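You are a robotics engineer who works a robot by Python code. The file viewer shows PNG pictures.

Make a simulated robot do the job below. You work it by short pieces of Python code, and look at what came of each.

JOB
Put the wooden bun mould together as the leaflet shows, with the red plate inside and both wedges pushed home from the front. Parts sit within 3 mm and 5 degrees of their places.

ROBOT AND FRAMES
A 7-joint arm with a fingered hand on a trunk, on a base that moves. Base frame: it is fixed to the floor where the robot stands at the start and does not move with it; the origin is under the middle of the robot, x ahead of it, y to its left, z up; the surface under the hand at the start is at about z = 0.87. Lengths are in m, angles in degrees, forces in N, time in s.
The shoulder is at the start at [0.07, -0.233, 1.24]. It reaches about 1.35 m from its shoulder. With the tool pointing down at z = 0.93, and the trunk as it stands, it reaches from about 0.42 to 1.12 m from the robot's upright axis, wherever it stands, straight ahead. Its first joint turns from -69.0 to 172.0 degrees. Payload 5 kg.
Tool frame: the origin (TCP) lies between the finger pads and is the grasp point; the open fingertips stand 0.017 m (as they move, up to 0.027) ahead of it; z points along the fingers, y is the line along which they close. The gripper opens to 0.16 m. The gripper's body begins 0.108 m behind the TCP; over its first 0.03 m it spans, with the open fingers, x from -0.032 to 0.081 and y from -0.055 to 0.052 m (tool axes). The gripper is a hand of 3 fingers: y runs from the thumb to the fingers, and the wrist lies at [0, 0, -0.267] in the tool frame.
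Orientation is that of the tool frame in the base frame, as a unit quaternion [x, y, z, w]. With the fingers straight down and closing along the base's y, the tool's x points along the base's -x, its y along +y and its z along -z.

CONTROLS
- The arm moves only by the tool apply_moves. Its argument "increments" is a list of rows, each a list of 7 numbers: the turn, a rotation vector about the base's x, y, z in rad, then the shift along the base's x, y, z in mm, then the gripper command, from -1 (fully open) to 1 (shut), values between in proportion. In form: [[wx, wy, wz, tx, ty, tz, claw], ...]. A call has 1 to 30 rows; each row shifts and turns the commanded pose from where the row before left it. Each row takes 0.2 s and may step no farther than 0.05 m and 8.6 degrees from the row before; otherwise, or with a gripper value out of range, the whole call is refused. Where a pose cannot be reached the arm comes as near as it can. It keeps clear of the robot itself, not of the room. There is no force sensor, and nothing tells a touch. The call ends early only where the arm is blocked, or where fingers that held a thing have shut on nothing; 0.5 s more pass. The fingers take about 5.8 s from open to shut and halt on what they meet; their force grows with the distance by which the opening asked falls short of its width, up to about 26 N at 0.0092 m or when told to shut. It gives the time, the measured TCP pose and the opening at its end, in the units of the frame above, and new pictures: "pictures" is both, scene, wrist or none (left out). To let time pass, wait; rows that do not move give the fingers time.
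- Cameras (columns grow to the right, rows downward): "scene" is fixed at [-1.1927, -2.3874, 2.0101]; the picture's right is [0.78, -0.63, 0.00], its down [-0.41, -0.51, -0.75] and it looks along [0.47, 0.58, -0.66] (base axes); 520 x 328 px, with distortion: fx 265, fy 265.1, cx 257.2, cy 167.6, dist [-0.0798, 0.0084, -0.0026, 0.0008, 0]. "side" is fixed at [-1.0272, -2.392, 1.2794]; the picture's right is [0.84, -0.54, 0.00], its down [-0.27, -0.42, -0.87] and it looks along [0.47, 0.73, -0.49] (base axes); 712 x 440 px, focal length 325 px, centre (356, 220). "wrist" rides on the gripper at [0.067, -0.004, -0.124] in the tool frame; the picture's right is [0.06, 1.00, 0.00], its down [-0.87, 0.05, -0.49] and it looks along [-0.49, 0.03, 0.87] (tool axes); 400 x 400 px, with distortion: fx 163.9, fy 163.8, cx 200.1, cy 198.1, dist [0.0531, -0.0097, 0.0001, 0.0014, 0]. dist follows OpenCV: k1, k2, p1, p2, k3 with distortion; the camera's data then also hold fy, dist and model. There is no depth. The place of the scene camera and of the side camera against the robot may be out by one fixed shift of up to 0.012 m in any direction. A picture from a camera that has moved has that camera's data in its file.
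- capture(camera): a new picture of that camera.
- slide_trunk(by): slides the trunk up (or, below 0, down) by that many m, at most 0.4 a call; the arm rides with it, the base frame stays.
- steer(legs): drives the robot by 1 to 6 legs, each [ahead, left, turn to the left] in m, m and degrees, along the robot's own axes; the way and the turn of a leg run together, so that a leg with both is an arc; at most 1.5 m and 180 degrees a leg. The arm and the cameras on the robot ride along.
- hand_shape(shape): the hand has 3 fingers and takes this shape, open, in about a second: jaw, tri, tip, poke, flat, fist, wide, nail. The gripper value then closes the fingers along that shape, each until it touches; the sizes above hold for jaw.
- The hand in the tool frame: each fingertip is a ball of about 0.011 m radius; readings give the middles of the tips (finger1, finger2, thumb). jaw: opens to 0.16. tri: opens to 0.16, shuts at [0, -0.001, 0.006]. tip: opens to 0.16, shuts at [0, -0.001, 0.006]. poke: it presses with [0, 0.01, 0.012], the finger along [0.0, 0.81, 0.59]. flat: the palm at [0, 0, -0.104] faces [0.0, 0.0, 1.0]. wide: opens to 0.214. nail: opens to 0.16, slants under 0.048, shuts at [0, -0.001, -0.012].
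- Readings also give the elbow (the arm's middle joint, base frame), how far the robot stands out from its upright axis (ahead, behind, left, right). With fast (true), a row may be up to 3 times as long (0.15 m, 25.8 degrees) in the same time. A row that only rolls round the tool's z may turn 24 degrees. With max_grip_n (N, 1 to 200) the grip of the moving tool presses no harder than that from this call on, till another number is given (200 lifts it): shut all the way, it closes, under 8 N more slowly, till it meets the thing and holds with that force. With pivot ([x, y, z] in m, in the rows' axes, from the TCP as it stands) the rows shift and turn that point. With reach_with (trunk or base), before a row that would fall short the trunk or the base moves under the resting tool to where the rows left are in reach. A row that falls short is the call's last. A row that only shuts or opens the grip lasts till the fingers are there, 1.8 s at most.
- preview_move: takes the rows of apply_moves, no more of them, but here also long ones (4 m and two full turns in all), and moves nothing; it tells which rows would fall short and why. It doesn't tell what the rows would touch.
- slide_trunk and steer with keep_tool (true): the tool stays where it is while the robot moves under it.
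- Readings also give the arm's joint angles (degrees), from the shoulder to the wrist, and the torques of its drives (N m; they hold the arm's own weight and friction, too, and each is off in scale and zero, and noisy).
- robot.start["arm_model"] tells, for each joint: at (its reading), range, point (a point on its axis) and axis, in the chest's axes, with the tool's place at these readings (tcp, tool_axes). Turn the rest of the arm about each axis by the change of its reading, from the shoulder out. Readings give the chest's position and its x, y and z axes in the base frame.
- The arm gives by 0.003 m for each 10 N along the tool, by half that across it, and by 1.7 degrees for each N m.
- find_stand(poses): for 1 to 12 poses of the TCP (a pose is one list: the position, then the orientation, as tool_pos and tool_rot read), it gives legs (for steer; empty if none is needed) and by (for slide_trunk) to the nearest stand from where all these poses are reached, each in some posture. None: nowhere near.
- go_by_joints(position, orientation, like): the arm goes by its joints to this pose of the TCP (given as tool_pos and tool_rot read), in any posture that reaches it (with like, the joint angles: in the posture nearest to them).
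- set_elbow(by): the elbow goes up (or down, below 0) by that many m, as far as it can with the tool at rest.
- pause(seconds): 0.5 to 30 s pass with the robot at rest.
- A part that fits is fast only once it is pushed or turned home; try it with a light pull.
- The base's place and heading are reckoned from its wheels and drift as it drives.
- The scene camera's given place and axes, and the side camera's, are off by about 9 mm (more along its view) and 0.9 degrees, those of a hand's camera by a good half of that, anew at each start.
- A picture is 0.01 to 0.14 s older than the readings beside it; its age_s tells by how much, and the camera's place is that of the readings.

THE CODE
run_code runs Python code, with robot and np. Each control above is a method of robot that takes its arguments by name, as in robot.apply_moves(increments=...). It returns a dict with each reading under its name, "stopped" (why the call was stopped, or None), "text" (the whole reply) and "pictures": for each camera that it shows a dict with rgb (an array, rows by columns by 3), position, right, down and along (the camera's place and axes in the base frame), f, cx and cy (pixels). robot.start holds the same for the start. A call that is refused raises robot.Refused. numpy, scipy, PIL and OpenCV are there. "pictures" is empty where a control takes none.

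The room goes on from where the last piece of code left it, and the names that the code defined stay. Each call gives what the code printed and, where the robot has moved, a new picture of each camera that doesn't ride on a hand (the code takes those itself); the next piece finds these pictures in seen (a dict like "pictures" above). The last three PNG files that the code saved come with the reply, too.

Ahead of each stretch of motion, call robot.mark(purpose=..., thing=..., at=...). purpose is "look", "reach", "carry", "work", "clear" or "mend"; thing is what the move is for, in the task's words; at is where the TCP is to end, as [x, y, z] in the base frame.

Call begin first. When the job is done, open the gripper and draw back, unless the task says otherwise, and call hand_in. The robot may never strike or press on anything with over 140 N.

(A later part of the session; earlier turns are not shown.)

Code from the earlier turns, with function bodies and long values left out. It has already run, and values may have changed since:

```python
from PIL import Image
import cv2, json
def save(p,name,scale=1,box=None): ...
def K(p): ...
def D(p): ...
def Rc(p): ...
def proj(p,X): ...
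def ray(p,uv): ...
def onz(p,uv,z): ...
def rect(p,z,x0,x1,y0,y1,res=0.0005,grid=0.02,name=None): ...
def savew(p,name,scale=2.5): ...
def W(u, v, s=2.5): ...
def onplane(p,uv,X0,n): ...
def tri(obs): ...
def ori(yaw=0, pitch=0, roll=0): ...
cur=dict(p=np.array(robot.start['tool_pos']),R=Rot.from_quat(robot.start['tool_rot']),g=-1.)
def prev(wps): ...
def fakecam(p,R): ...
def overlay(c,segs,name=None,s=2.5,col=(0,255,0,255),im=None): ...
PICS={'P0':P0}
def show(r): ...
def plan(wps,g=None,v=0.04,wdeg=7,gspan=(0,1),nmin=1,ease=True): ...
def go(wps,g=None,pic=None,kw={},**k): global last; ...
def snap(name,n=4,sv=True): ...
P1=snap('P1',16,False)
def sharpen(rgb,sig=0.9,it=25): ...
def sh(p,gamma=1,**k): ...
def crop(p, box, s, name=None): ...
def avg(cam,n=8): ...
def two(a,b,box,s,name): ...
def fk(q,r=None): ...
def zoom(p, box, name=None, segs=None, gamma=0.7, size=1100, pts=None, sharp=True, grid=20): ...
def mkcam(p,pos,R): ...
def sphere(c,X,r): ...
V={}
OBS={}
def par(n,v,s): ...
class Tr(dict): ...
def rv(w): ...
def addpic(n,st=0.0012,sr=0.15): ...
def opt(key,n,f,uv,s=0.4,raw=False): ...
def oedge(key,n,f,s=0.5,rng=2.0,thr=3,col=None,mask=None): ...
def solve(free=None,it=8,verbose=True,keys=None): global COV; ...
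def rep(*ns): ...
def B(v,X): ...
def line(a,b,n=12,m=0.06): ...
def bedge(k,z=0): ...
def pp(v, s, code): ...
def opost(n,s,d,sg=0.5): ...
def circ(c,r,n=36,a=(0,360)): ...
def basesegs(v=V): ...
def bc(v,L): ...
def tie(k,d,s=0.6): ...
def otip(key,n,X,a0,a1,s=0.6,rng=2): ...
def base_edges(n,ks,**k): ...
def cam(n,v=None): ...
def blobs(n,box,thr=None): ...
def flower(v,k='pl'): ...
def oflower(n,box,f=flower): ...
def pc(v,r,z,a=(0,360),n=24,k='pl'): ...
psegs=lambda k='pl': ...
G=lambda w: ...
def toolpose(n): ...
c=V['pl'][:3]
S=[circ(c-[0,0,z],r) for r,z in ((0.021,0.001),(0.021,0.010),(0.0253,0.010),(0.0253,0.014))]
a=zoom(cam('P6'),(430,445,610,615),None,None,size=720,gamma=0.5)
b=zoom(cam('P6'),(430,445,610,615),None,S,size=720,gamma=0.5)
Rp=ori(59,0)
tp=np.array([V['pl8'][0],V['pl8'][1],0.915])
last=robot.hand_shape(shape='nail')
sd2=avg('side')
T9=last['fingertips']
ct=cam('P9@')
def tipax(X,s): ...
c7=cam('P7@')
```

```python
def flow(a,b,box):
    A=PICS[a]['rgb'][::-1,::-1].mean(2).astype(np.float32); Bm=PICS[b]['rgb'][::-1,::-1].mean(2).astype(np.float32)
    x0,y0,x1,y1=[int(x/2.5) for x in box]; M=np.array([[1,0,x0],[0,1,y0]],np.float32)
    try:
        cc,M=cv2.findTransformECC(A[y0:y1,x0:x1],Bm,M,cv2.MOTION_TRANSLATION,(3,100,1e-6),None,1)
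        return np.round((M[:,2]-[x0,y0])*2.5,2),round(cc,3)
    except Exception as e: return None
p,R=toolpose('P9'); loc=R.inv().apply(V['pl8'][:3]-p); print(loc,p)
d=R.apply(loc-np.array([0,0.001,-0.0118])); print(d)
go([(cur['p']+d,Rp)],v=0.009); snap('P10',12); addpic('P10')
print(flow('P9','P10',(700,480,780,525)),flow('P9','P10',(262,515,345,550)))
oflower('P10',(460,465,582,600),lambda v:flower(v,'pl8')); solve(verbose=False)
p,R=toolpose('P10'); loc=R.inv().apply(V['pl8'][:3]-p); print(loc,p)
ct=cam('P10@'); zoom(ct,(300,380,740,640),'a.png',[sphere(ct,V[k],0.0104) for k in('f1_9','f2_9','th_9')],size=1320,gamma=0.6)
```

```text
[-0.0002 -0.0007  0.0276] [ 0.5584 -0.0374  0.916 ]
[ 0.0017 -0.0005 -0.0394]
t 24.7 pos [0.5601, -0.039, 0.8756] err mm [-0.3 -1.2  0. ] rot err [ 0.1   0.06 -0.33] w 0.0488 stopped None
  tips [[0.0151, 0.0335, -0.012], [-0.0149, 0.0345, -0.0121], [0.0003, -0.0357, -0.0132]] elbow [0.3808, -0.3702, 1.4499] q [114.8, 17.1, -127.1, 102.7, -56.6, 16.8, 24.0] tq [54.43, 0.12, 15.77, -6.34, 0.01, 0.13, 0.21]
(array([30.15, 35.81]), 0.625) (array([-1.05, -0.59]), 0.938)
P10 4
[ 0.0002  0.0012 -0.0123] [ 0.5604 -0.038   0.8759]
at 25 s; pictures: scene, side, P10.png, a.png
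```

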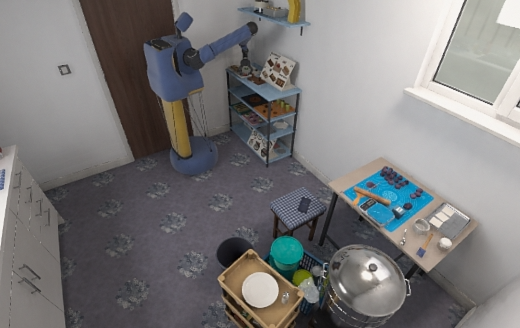

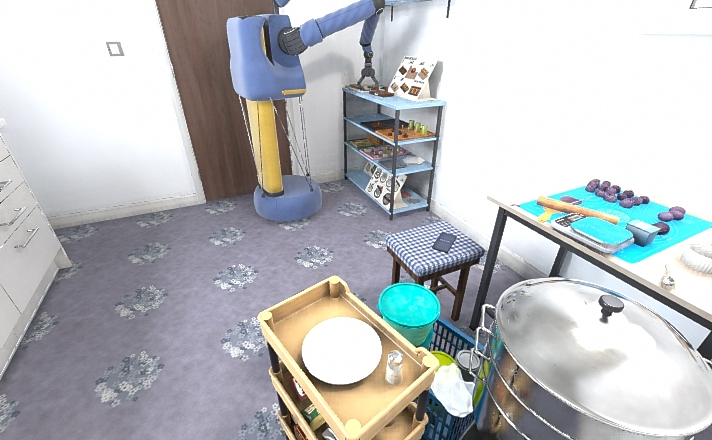

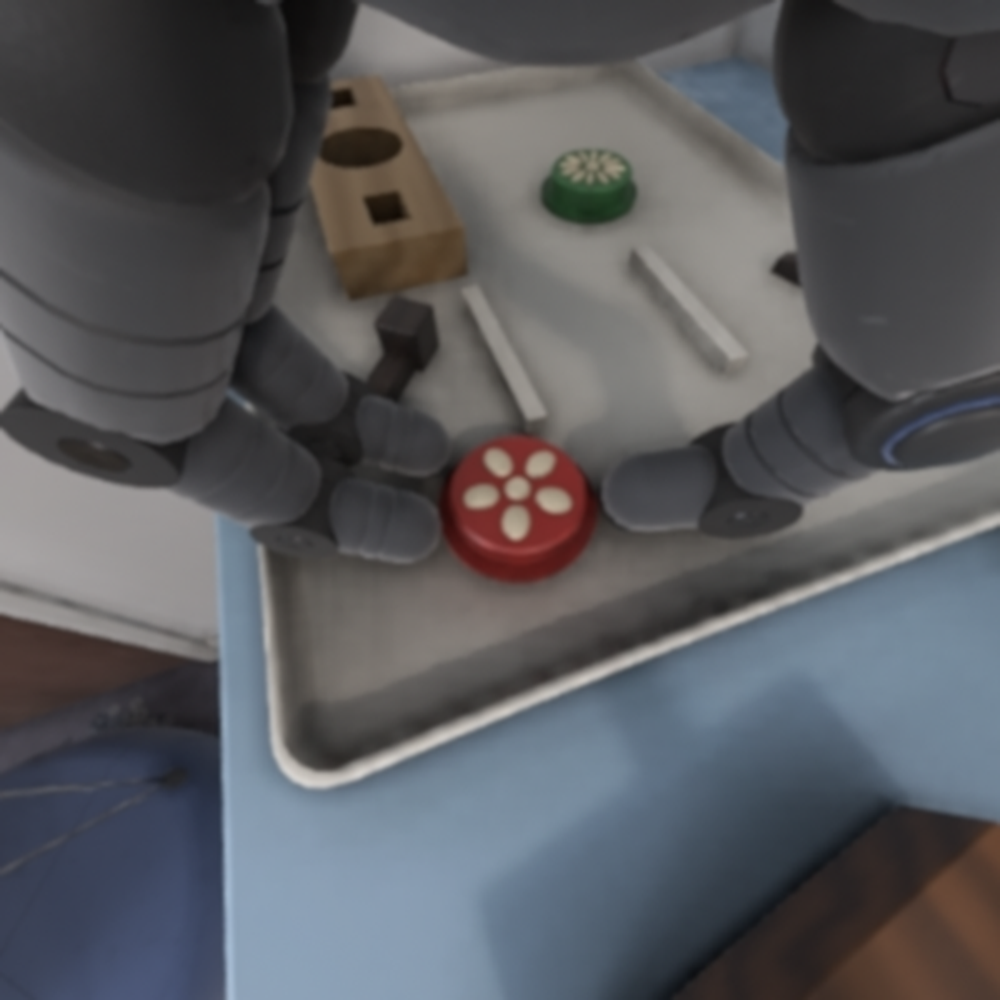

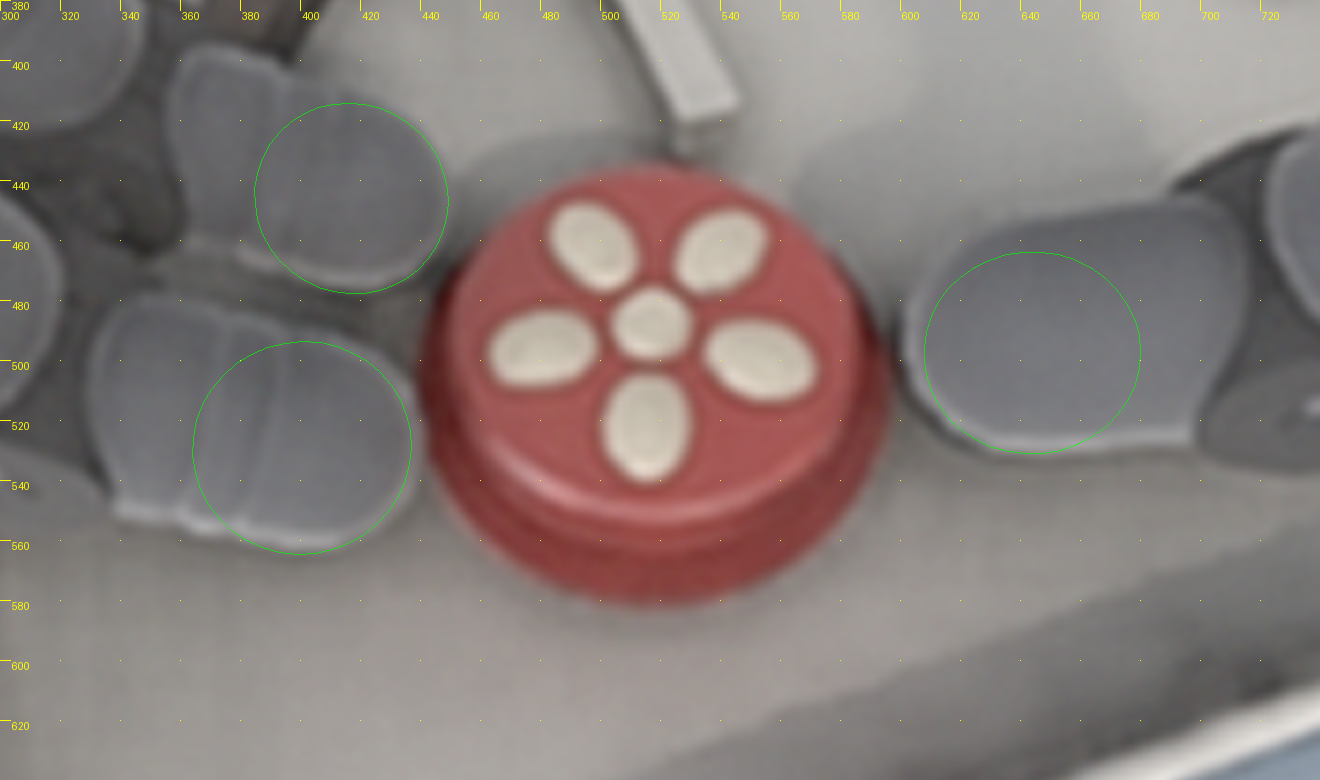

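```python
go([(cur['p']+[0,0,-0.0035],Rp)],v=0.002); snap('P11',12,False); addpic('P11')
print(flow('P10','P11',(700,440,800,535)),flow('P10','P11',(262,490,345,550)),flow('P10','P11',(460,440,575,545)))
oflower('P11',(455,438,580,548),lambda v:flower(v,'pl8')); oflower('P10',(455,438,580,548),lambda v:flower(v,'pl8')); solve(verbose=False)
for n in ('P10','P11'):
    p,R=toolpose(n); loc=R.inv().apply(V['pl8'][:3]-p); print(loc,p)
ct=cam('P11@'); zoom(ct,(300,380,740,640),'a.png',[sphere(ct,V[k],0.0104) for k in('f1_9','f2_9','th_9')],size=1320,gamma=0.6)
```

```text
t 25.7 pos [0.5587, -0.0375, 0.8732] err mm [-1.7  0.3  1.1] rot err [ 0.06 -0.1  -0.33] w 0.0488 stopped None
  tips [[0.0151, 0.0335, -0.012], [-0.0149, 0.0345, -0.0121], [0.0003, -0.0357, -0.0132]] elbow [0.3745, -0.3715, 1.45] q [114.6, 17.1, -127.1, 102.7, -56.6, 16.5, 24.1] tq [53.45, -0.83, 16.23, -6.16, -0.02, 0.21, 0.17]
(array([0.27, 0.27]), 0.993) (array([-0.67,  0.25]), 0.989) (array([ 1.86, -5.13]), 0.985)
P11 6
P10 6
[ 0.0001  0.0012 -0.0121] [ 0.5605 -0.038   0.8761]
[-0.      0.0007 -0.0151] [ 0.56   -0.0378  0.873 ]
at 26 s; pictures: scene, side, a.png
```

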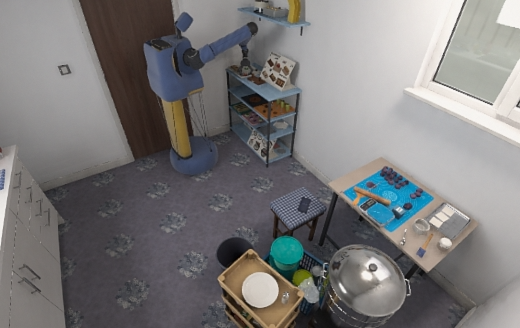

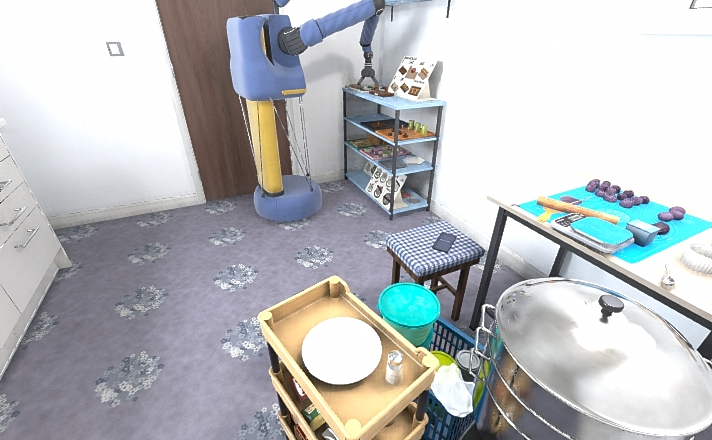

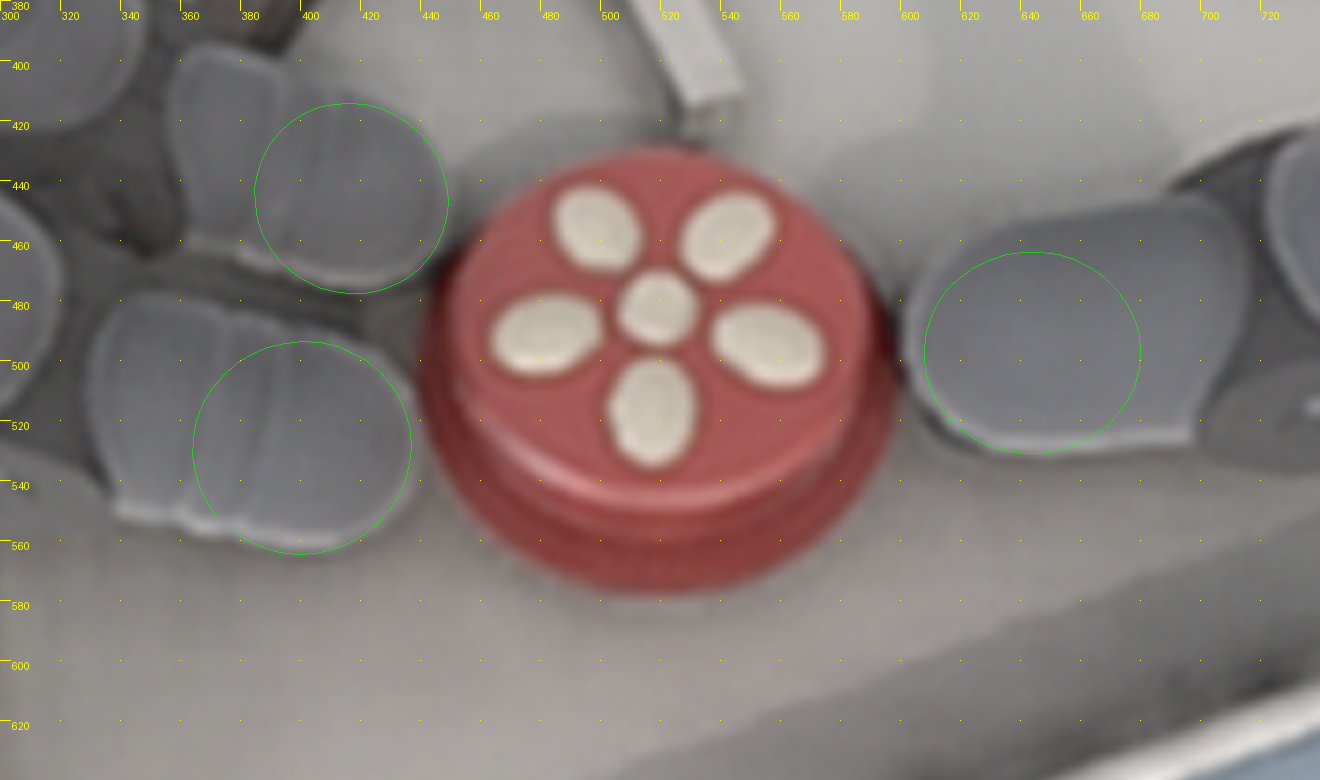

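```python
go([(cur['p']+[0,0,-0.0025],Rp)],v=0.002); snap('P12',12,False); addpic('P12')
print(flow('P11','P12',(700,440,800,535)),flow('P11','P12',(262,490,345,550)),flow('P11','P12',(460,440,575,545)))
print(flow('P11','P12',(602,440,680,535)),flow('P11','P12',(340,480,435,570)))
oflower('P12',(455,432,582,545),lambda v:flower(v,'pl8')); solve(verbose=False)
for n in ('P10','P11','P12'):
    p,R=toolpose(n); loc=R.inv().apply(V['pl8'][:3]-p); print(loc,p,PICS[n]['position'])
ct=cam('P12@'); zoom(ct,(300,380,740,640),'a.png',[sphere(ct,V[k],0.0104) for k in('f1_9','f2_9','th_9')],size=1320,gamma=0.6)
```

```text
t 26.2 pos [0.5588, -0.0375, 0.8728] err mm [-1.6  0.3  3.2] rot err [ 0.1   0.06 -0.33] w 0.0488 stopped None
  tips [[0.0151, 0.0335, -0.012], [-0.0149, 0.0345, -0.0121], [0.0003, -0.0357, -0.0132]] elbow [0.3806, -0.3705, 1.448] q [114.5, 17.1, -127.1, 102.6, -56.5, 16.4, 24.0] tq [49.63, -0.74, 14.28, -6.03, 0.05, -0.03, 0.22]
(array([0.05, 0.01]), 0.999) (array([-0.16, -0.04]), 0.999) (array([-0.08, -0.57]), 0.997)
(array([ 0.11, -0.14]), 0.998) (array([-0.22, -0.13]), 0.998)
P12 6
[ 0.0001  0.0012 -0.0121] [ 0.5605 -0.038   0.8761] [ 0.5293 -0.0967  1.0006]
[ 0.      0.0007 -0.0151] [ 0.5601 -0.0378  0.8731] [ 0.5291 -0.0959  0.9982]
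[ 0.0002  0.0008 -0.0157] [ 0.5602 -0.0377  0.8725] [ 0.5292 -0.096   0.9977]
at 26 s; pictures: scene, side, a.png
```

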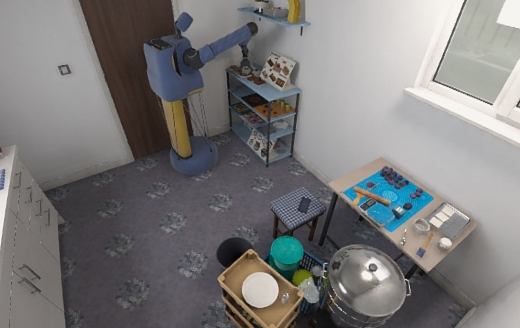

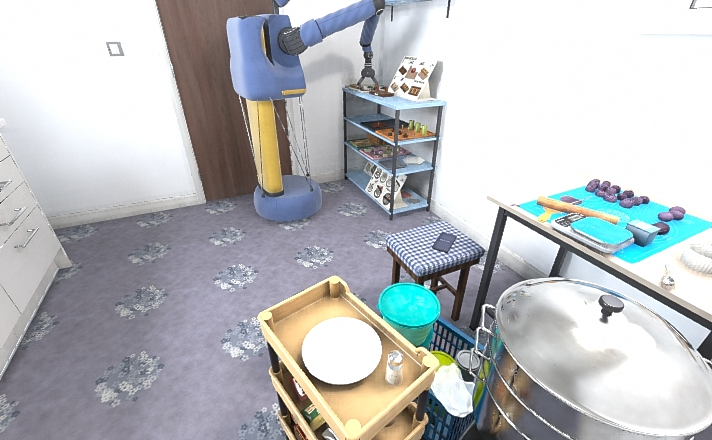

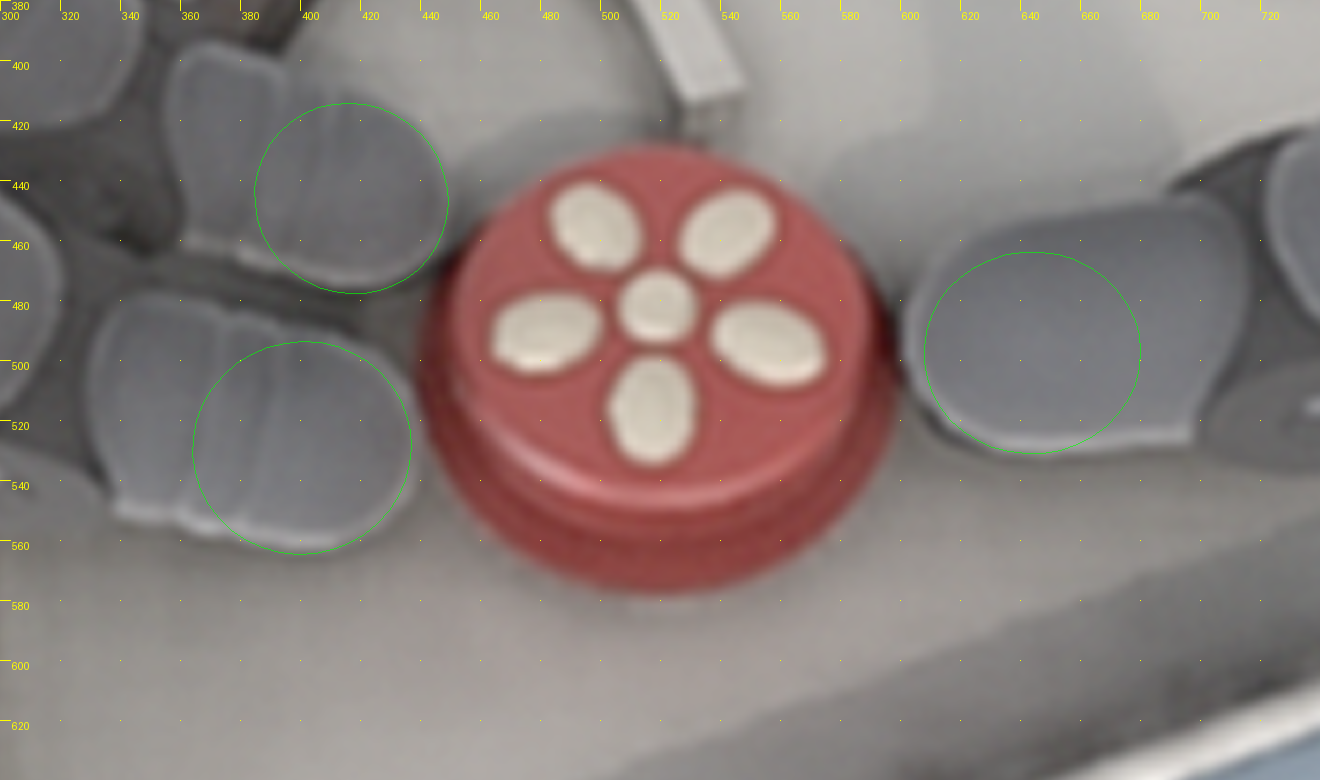

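```python
last=robot.apply_moves(increments=[[0,0,0,0,0,1.7,1],[0,0,0,0,0,0,1],[0,0,0,0,0,0,1],[0,0,0,0,0,0,1],[0,0,0,0,0,0,1]],max_grip_n=5); cur['p']=cur['p']+[0,0,0.0017]; cur['g']=1.; show(last)
snap('P13',12,False); addpic('P13')
def held_plate(n,box):
    k='h'+n; par(k,[0,0.001,-0.015,0,0,0],[.01,.01,.01,.1,.1,.5])
    def f(v): q=v[k]; return np.vstack([[0,0,0],circ([0,0,0],v['pdim'][0],5,(0,288))])@rv(q[3:]).T+q[:3]
    oflower(n+'@',box,f); solve([k],verbose=False); print(k,V[k][:3]*1000,np.degrees(V[k][3:]),COV[k]*1000)
    q=V[k]; return [circ([0,0,z],r)@rv(q[3:]).T+q[:3] for r,z in ((0.021,0.001),(0.0253,0.014))]
S=held_plate('P13',(455,430,582,545))
zoom(cam('P13@'),(300,380,740,640),'a.png',S,size=1320,gamma=0.6)
```

```text
t 27.3 pos [0.5591, -0.0378, 0.873] err mm [-1.3 -0.   1.7] rot err [ 0.06 -0.1  -0.33] w 0.0411 stopped None
  tips [[0.0149, 0.0313, -0.0123], [-0.0153, 0.0321, -0.0119], [0.0005, -0.0314, -0.0132]] elbow [0.3809, -0.3716, 1.4471] q [114.5, 17.1, -127.1, 102.6, -56.6, 16.4, 24.0] tq [52.55, -1.17, 15.05, -5.64, -0.04, 0.16, 0.21]
P13@ 6
hP13 [ -0.6048   1.1485 -14.3275] [ 0.3975 -1.112   0.2054] [ 0.6707  0.0793  1.0804 25.3979 25.4464 10.3933]
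at 27 s; pictures: scene, side, a.png
```

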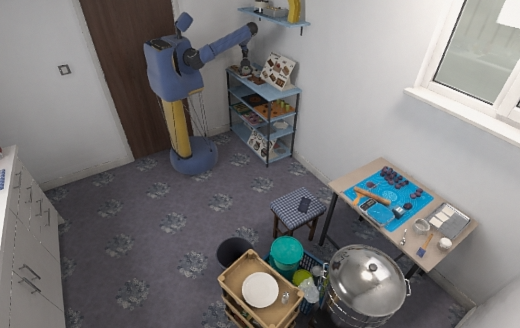

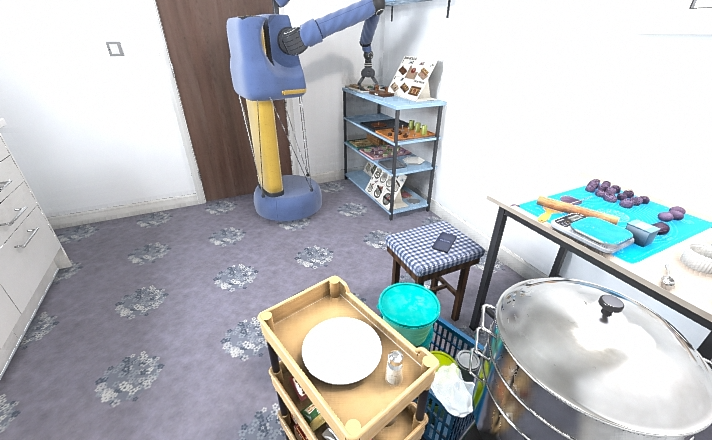

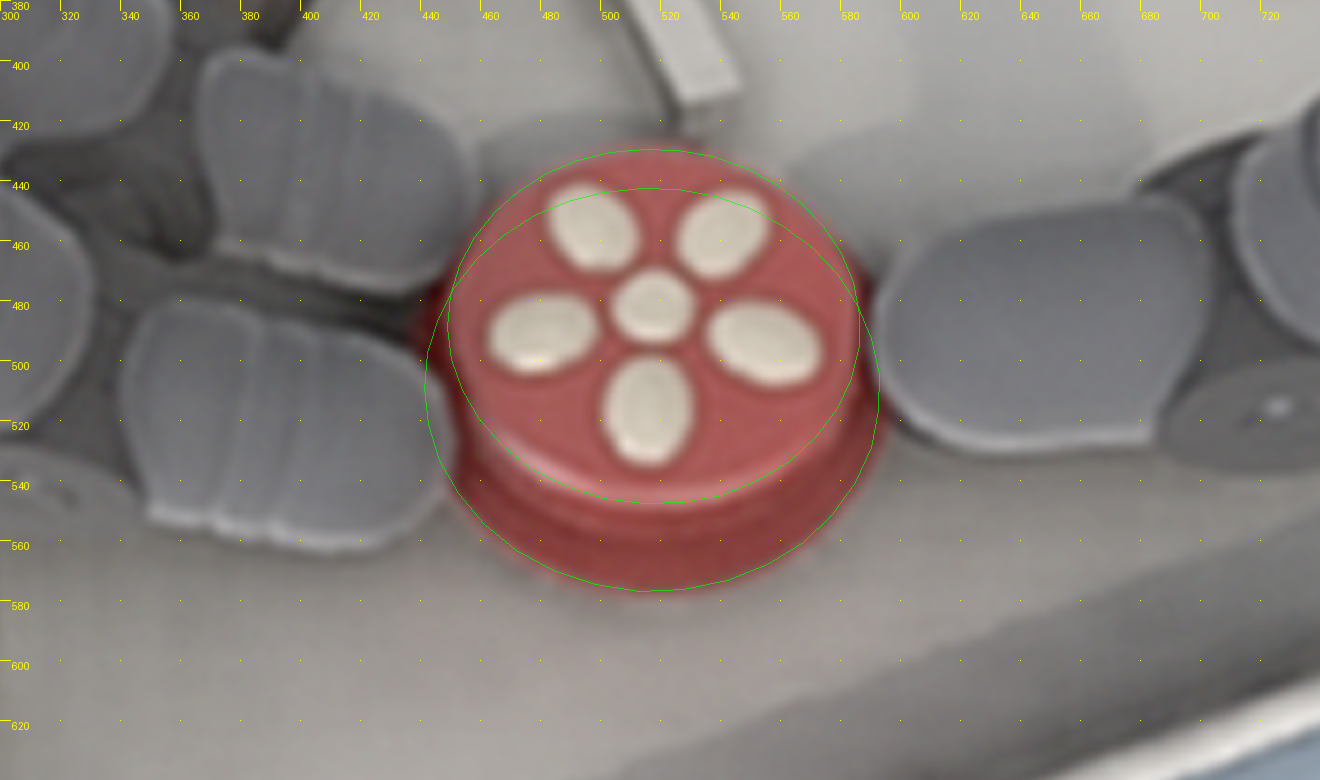

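```python
robot.mark(purpose='carry',thing='red plate',at=[float(V['base'][0]),float(V['base'][1]),0.893])
dz=[0.4,0.4,0.2,0.2,0.5,1.5,3,4,3]
last=robot.apply_moves(increments=[[0,0,0,0,0,z,1] for z in dz]); cur['p']=cur['p']+[0,0,sum(dz)/1000]; show(last)
snap('P14',12,False); addpic('P14')
S=held_plate('P14',(452,428,584,560))
zoom(cam('P14@'),(300,380,740,640),'a.png',S,size=1320,gamma=0.6)
```

```text
t 29.6 pos [0.5608, -0.0384, 0.8864] err mm [ 0.4 -0.6  1.9] rot err [ 0.06 -0.1  -0.33] w 0.0409 stopped None
  tips [[0.0149, 0.0313, -0.0123], [-0.0156, 0.0308, -0.0121], [0.0005, -0.0314, -0.0132]] elbow [0.378, -0.3708, 1.4547] q [115.3, 17.3, -126.6, 102.8, -57.2, 17.2, 24.0] tq [53.21, -1.75, 16.33, -6.65, -0.17, 0.24, 0.18]
P14@ 6
hP14 [ -0.5019   0.7876 -14.2163] [-1.5952 -0.799  -0.4924] [ 0.6654  0.0791  1.0744 25.1727 25.2414 10.2783]
at 30 s; pictures: scene, side, a.png
```

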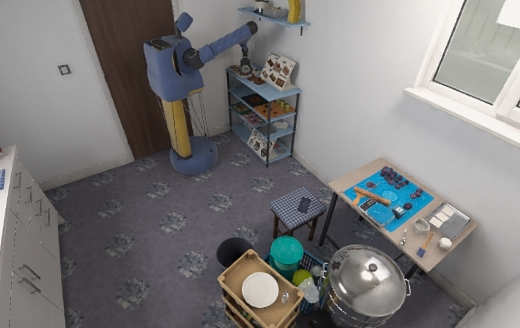

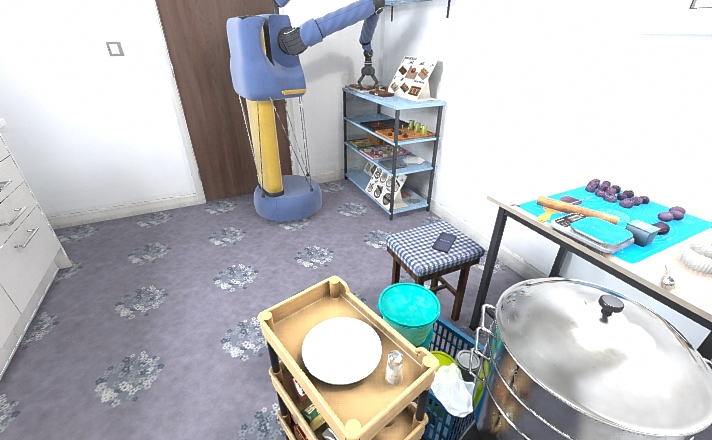

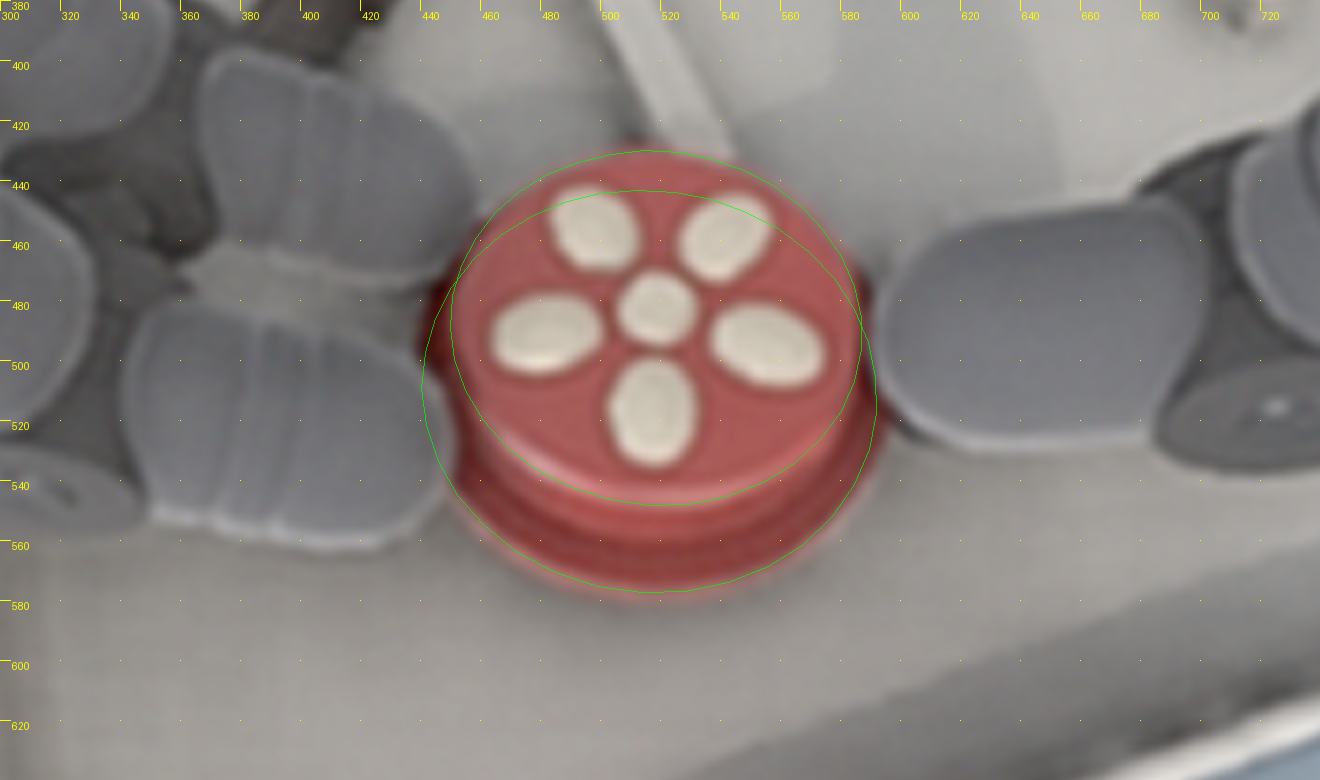

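```python
Rq=ori(90.3,0); tp=np.array([V['base'][0],V['base'][1],0.904])-Rq.apply([0,0.0008,0])
c0=cur['p'].copy()
go([(c0+[0,0,0.022],Rp),([c0[0]-0.002,-0.085,0.954],ori(70,0)),([tp[0],-0.228,0.954],Rq),(tp+[0,0,0.034],Rq),(tp,Rq)],v=0.0135)
snap('P15',12); addpic('P15')
S=held_plate('P15',(452,428,584,560))
zoom(cam('P15'),(280,230,780,900),'a.png',basesegs(),size=900)
```

```text
t 35.2 pos [0.5517, -0.2433, 0.9032] err mm [-1.9  0.3 -0.8] rot err [ 0.24  0.08 -0.14] w 0.0409 stopped None
  tips [[0.0149, 0.0313, -0.0123], [-0.0156, 0.0308, -0.0121], [0.0005, -0.0314, -0.0132]] elbow [0.2963, -0.5505, 1.4274] q [116.5, 37.7, -126.1, 107.6, -65.6, 13.8, -23.9] tq [48.32, -8.98, 17.4, -5.04, -0.1, 0.26, 0.26]
P15@ 6
hP15 [ -0.4892   0.8331 -14.5244] [-0.9721  0.2259 -0.2931] [ 0.6617  0.0798  1.0651 24.5126 24.3192 10.2355]
at 35 s; pictures: scene, side, P15.png, a.png
```

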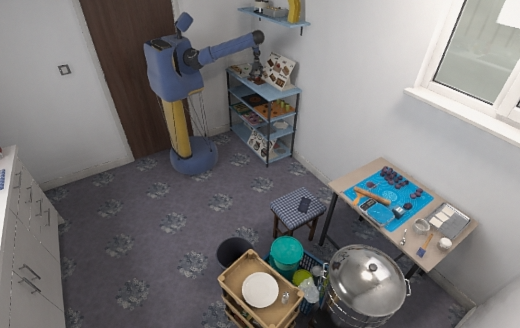

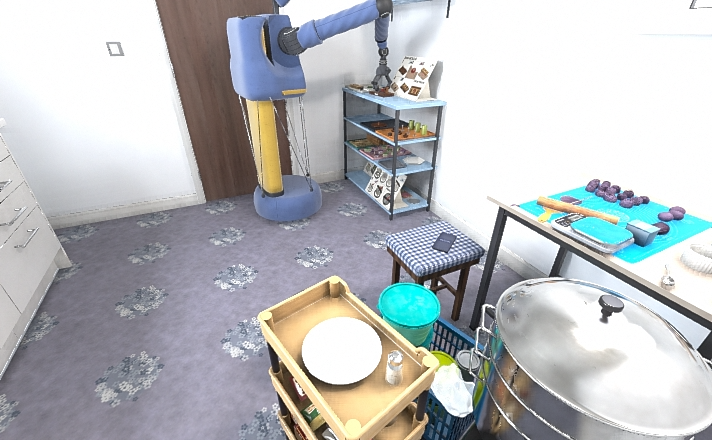

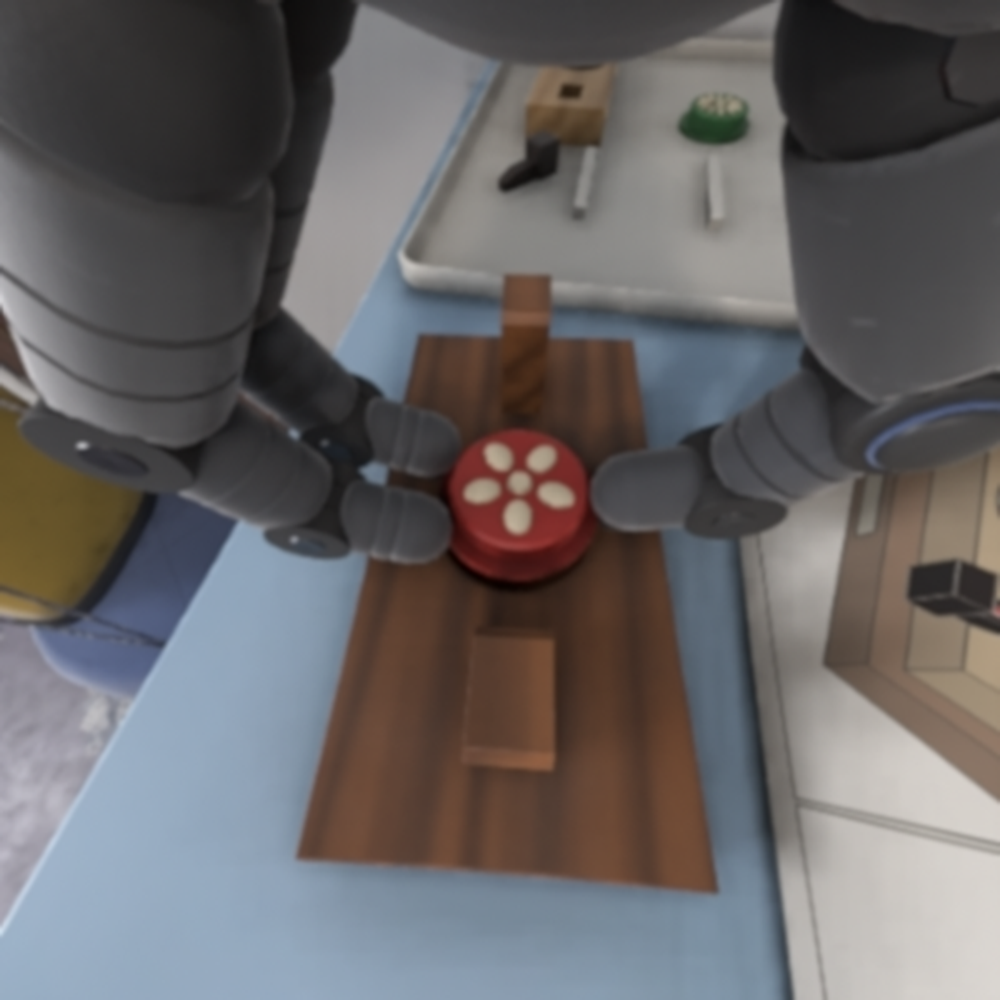

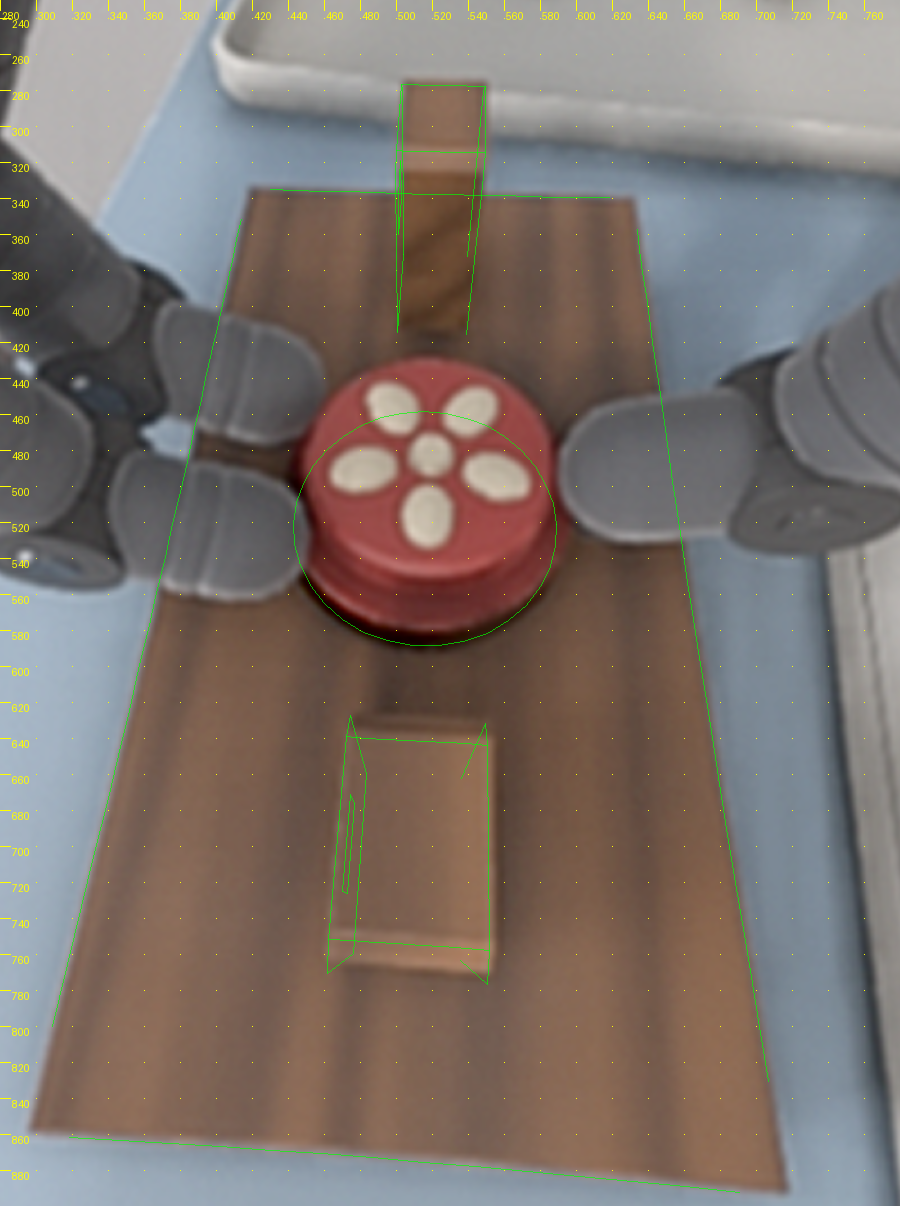

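```python
def pedge(s,a,b,n=8): return lambda v:B(v,line(pp(v,s,a),pp(v,s,b),n,0.15))
for i in range(2):
    base_edges('P15','FKR',mask=lambda u,v:(v>575)|(v<395),rng=2.5); base_edges('P15','L',mask=lambda u,v:(u<495)|(u>555))
    for k,(s,a,b) in enumerate([(1,'FLt','KLt'),(1,'FLt','FRt'),(1,'KLt','KRt'),(1,'FRc','KRc'),(-1,'FRc','KRc'),(-1,'KLt','KRt'),(-1,'FLt','FRt')]):
        oedge(f'P15p{k}','P15',pedge(s,a,b),rng=2.5,thr=2,col=[1,0,-1] if k<3 else None)
    solve(verbose=i==1)
rep('base','bdim','post','hole','cP15','het','her','pl','pdim','hP15')
p,R=toolpose('P15'); print(p-cur['p'],(R*cur['R'].inv()).as_rotvec(degrees=True)); print('recess in tool',R.inv().apply(V['base'][:3]-p)*1000)
p1,R1=toolpose('P12'); print('plate in tool at contact',R1.inv().apply(V['pl8'][:3]-p1)*1000)
print(onz(cam('P15@'),[W(*x) for x in blobs('P15',(452,428,584,560))],R1.inv().apply(V['pl8'][:3]-p1)[2]+0.0003).mean(0)*1000)
zoom(cam('P15'),(420,600,600,800),'a.png',basesegs(),size=800)
zoom(cam('P15'),(440,260,620,430),'b.png',basesegs(),size=800)
zoom(cam('P15'),(480,110,610,210),'c.png',size=910,gamma=0.5)
```

```text
{'P2post1': 1.5, 'P2post-1': 1.4, 'P0post-1': 0.9, 'P3c': 1.0, 'f2_5': 1.2, 'P15p1': 1.1, 'P15p2': 1.1, 'P15p6': 1.1}
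base [ 552.8 -243.3  893.5    6.5] +- [0.7 0.7 1.  3. ]
bdim [49.7 94.9 23.4] +- [0.2 0.4 0.7]
post [60.3  8.1 12.1 44.7  2.6  2.9] +- [0.3 0.1 0.1 0.3 0.2 0.2]
hole [ 5.2 22.3 31.9] +- [0.2 0.7 0.7]
cP15 [-0.1 -0.4 -0.5  1.6  0.2  0.5] +- [0.7 0.8 0.6 2.  1.8 1.7]
het [ 4.9 -2.2  4.2] +- [0.4 0.4 0.7]
her [ 2.8 12.4  6.5] +- [2.1 2.2 2.3]
pl [ 559.   -36.   888.4 1704.2] +- [0.6 0.7 1.  5.8]
pdim [11.6 19.8 25.2 -0.   7.3 14.1] +- [0.1 0.4 0.2 0.5 0.9 0.4]
hP15 [ -0.4   0.9 -14.7 -16.6   2.2  -5.3] +- [ 0.9  0.3  1.4 24.6 24.4 10.6]
[ 0.0002 -0.0012 -0.0007] [ 0.2795  0.1158 -0.198 ]
recess in tool [-1.3934  1.0252  9.7912]
plate in tool at contact [  0.3053   0.7742 -15.843 ]
[  0.1699   0.8628 -15.543 ]
at 35 s; pictures: a.png, b.png, c.png
```

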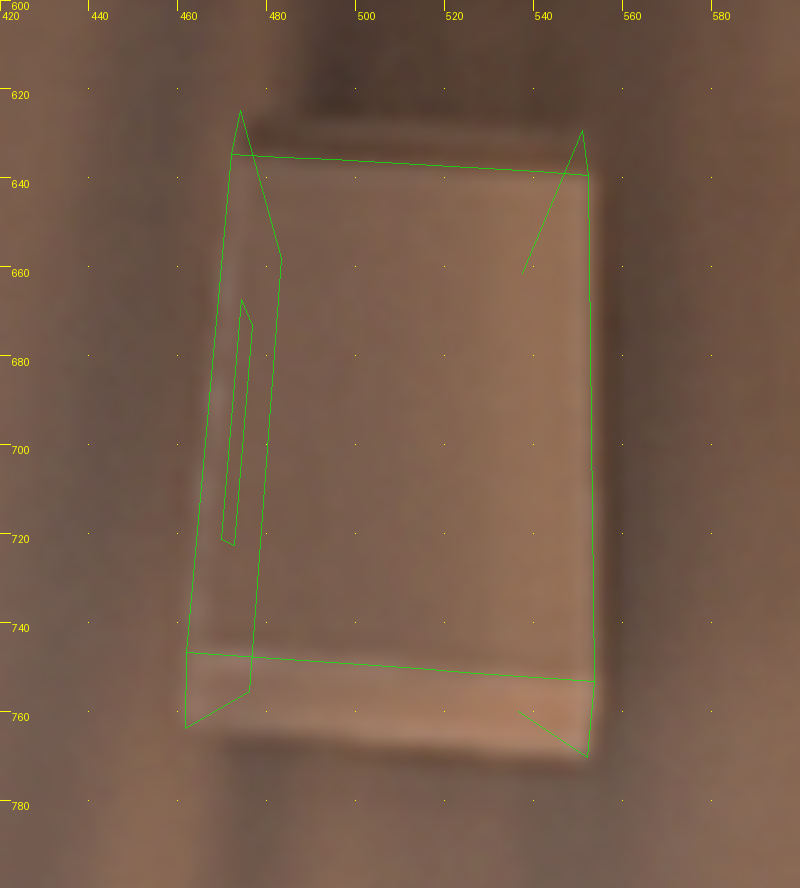

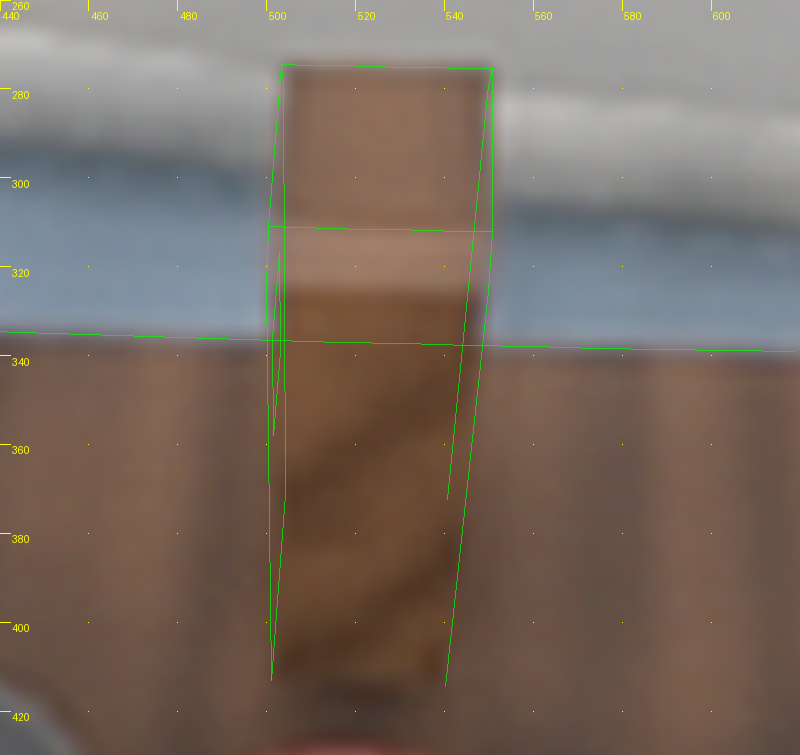

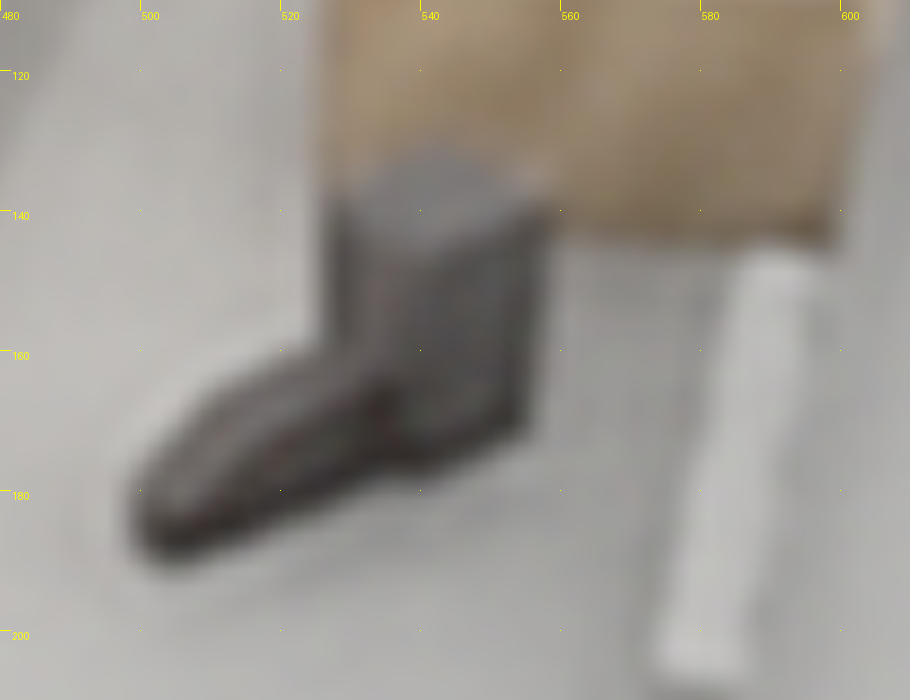

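```python
d=R.apply(R.inv().apply(V['base'][:3]-p)-np.array([0.0001,0.00086,-0.0019])); print(d)
go([(cur['p']+d*[1,1,0.6],Rq),(cur['p']+d,Rq)],v=0.003); snap('P16',8,False); addpic('P16')
def fit90(n,free=None):
    for i in range(2):
        base_edges(n,'FKR',mask=lambda u,v:(v>585)|(v<390),rng=2.5); base_edges(n,'L',mask=lambda u,v:(u<495)|(u>558))
        for k,(s,a,b) in enumerate([(1,'FLt','KLt'),(1,'FLt','FRt'),(1,'KLt','KRt'),(1,'FRc','KRc'),(-1,'FRc','KRc'),(-1,'KLt','KRt')]):
            oedge(f'{n}p{k}',n,pedge(s,a,b),rng=2.5,thr=2,col=[1,0,-1] if k<3 else None)
        solve(free,verbose=i==1)
fit90('P16',['cP16']); held_plate('P16',(452,428,584,560))
p,R=toolpose('P16'); print(p-cur['p']); print('recess in tool',R.inv().apply(V['base'][:3]-p)*1000)
zoom(cam('P16'),(330,380,720,640),'a.png',basesegs(),size=1170,gamma=0.55)
```

```text
[-0.0002  0.0016 -0.0117]
t 36.5 pos [0.5534, -0.2423, 0.8937] err mm [-0.  -0.3  1.4] rot err [ 0.24  0.08 -0.14] w 0.0409 stopped None
  tips [[0.0149, 0.0313, -0.0123], [-0.0156, 0.0308, -0.0121], [0.0005, -0.0314, -0.0132]] elbow [0.3019, -0.5484, 1.4221] q [115.5, 37.5, -126.2, 107.4, -65.1, 13.0, -23.8] tq [48.06, -8.24, 17.01, -4.38, -0.01, 0.17, 0.26]
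{'P16p1': 1.2, 'P16p2': 1.3}
P16@ 6
hP16 [ -0.239    0.7152 -15.0438] [-1.2042  1.0269 -0.0921] [ 0.6636  0.0796  1.0619 23.9039 23.6201 10.1551]
[ 0.0003 -0.001   0.0001]
recess in tool [ 0.2592  0.9877 -1.081 ]
at 36 s; pictures: scene, side, a.png
```

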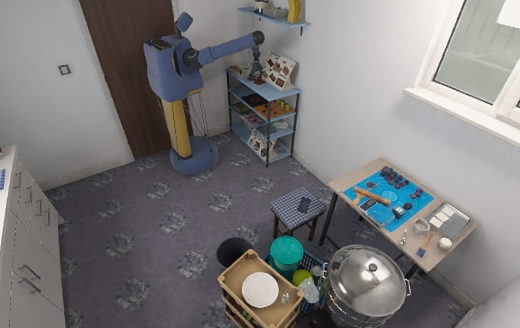

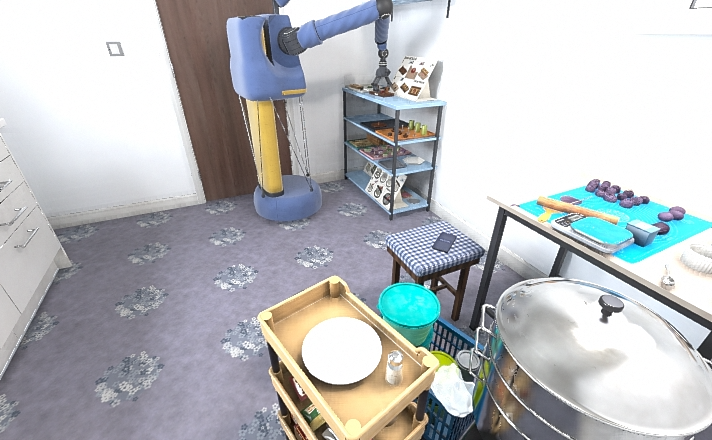

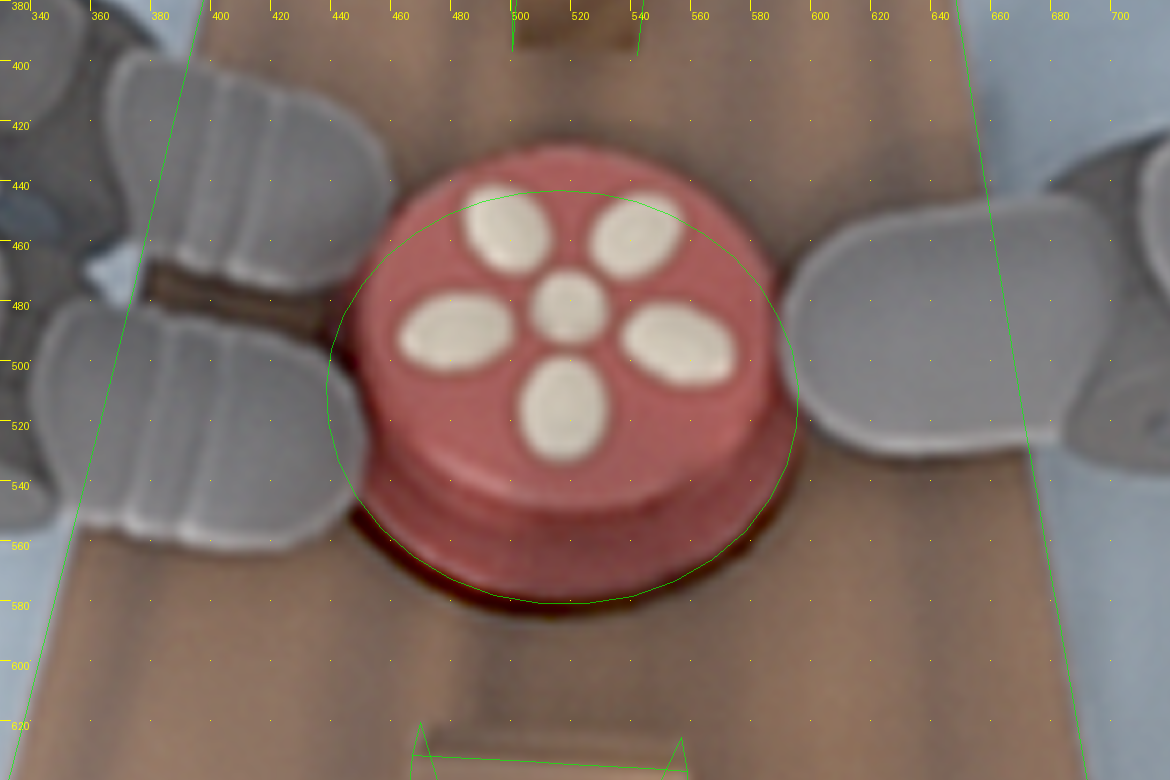

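```python
robot.mark(purpose='clear',thing='red plate',at=[float(cur['p'][0]),float(cur['p'][1]),0.97])
go([(cur['p']+[0,0,0.0004],Rq)],g=G(0.0475),nmin=2,gspan=(0,0.5)); snap('P17',8,False); addpic('P17')
fit90('P17',['cP17']); held_plate('P17',(452,432,584,560))
p,R=toolpose('P17'); print('recess in tool',R.inv().apply(V['base'][:3]-p)*1000)
zoom(cam('P17'),(330,380,720,640),'a.png',basesegs(),size=1170,gamma=0.55)
```

```text
t 37.8 pos [0.5531, -0.2418, 0.8943] err mm [-0.3  0.2  1.6] rot err [ 0.24  0.08 -0.14] w 0.0485 stopped None
  tips [[0.015, 0.0343, -0.0121], [-0.0145, 0.0354, -0.0111], [0.0002, -0.0352, -0.0134]] elbow [0.3019, -0.5484, 1.4221] q [115.5, 37.4, -126.2, 107.3, -65.2, 13.2, -23.9] tq [48.45, -8.89, 17.09, -5.14, -0.13, 0.22, 0.22]
{'P17p1': 1.0, 'P17p2': 1.4, 'P17p4': 10.2}
P17@ 6
hP17 [-0.745   2.0645 -8.5266] [-0.2961 -0.3246 -0.6359] [ 0.6923  0.0819  1.1676 26.7198 26.7104 10.5798]
recess in tool [ 0.8443  1.7733 -0.3802]
at 38 s; pictures: scene, side, a.png
```

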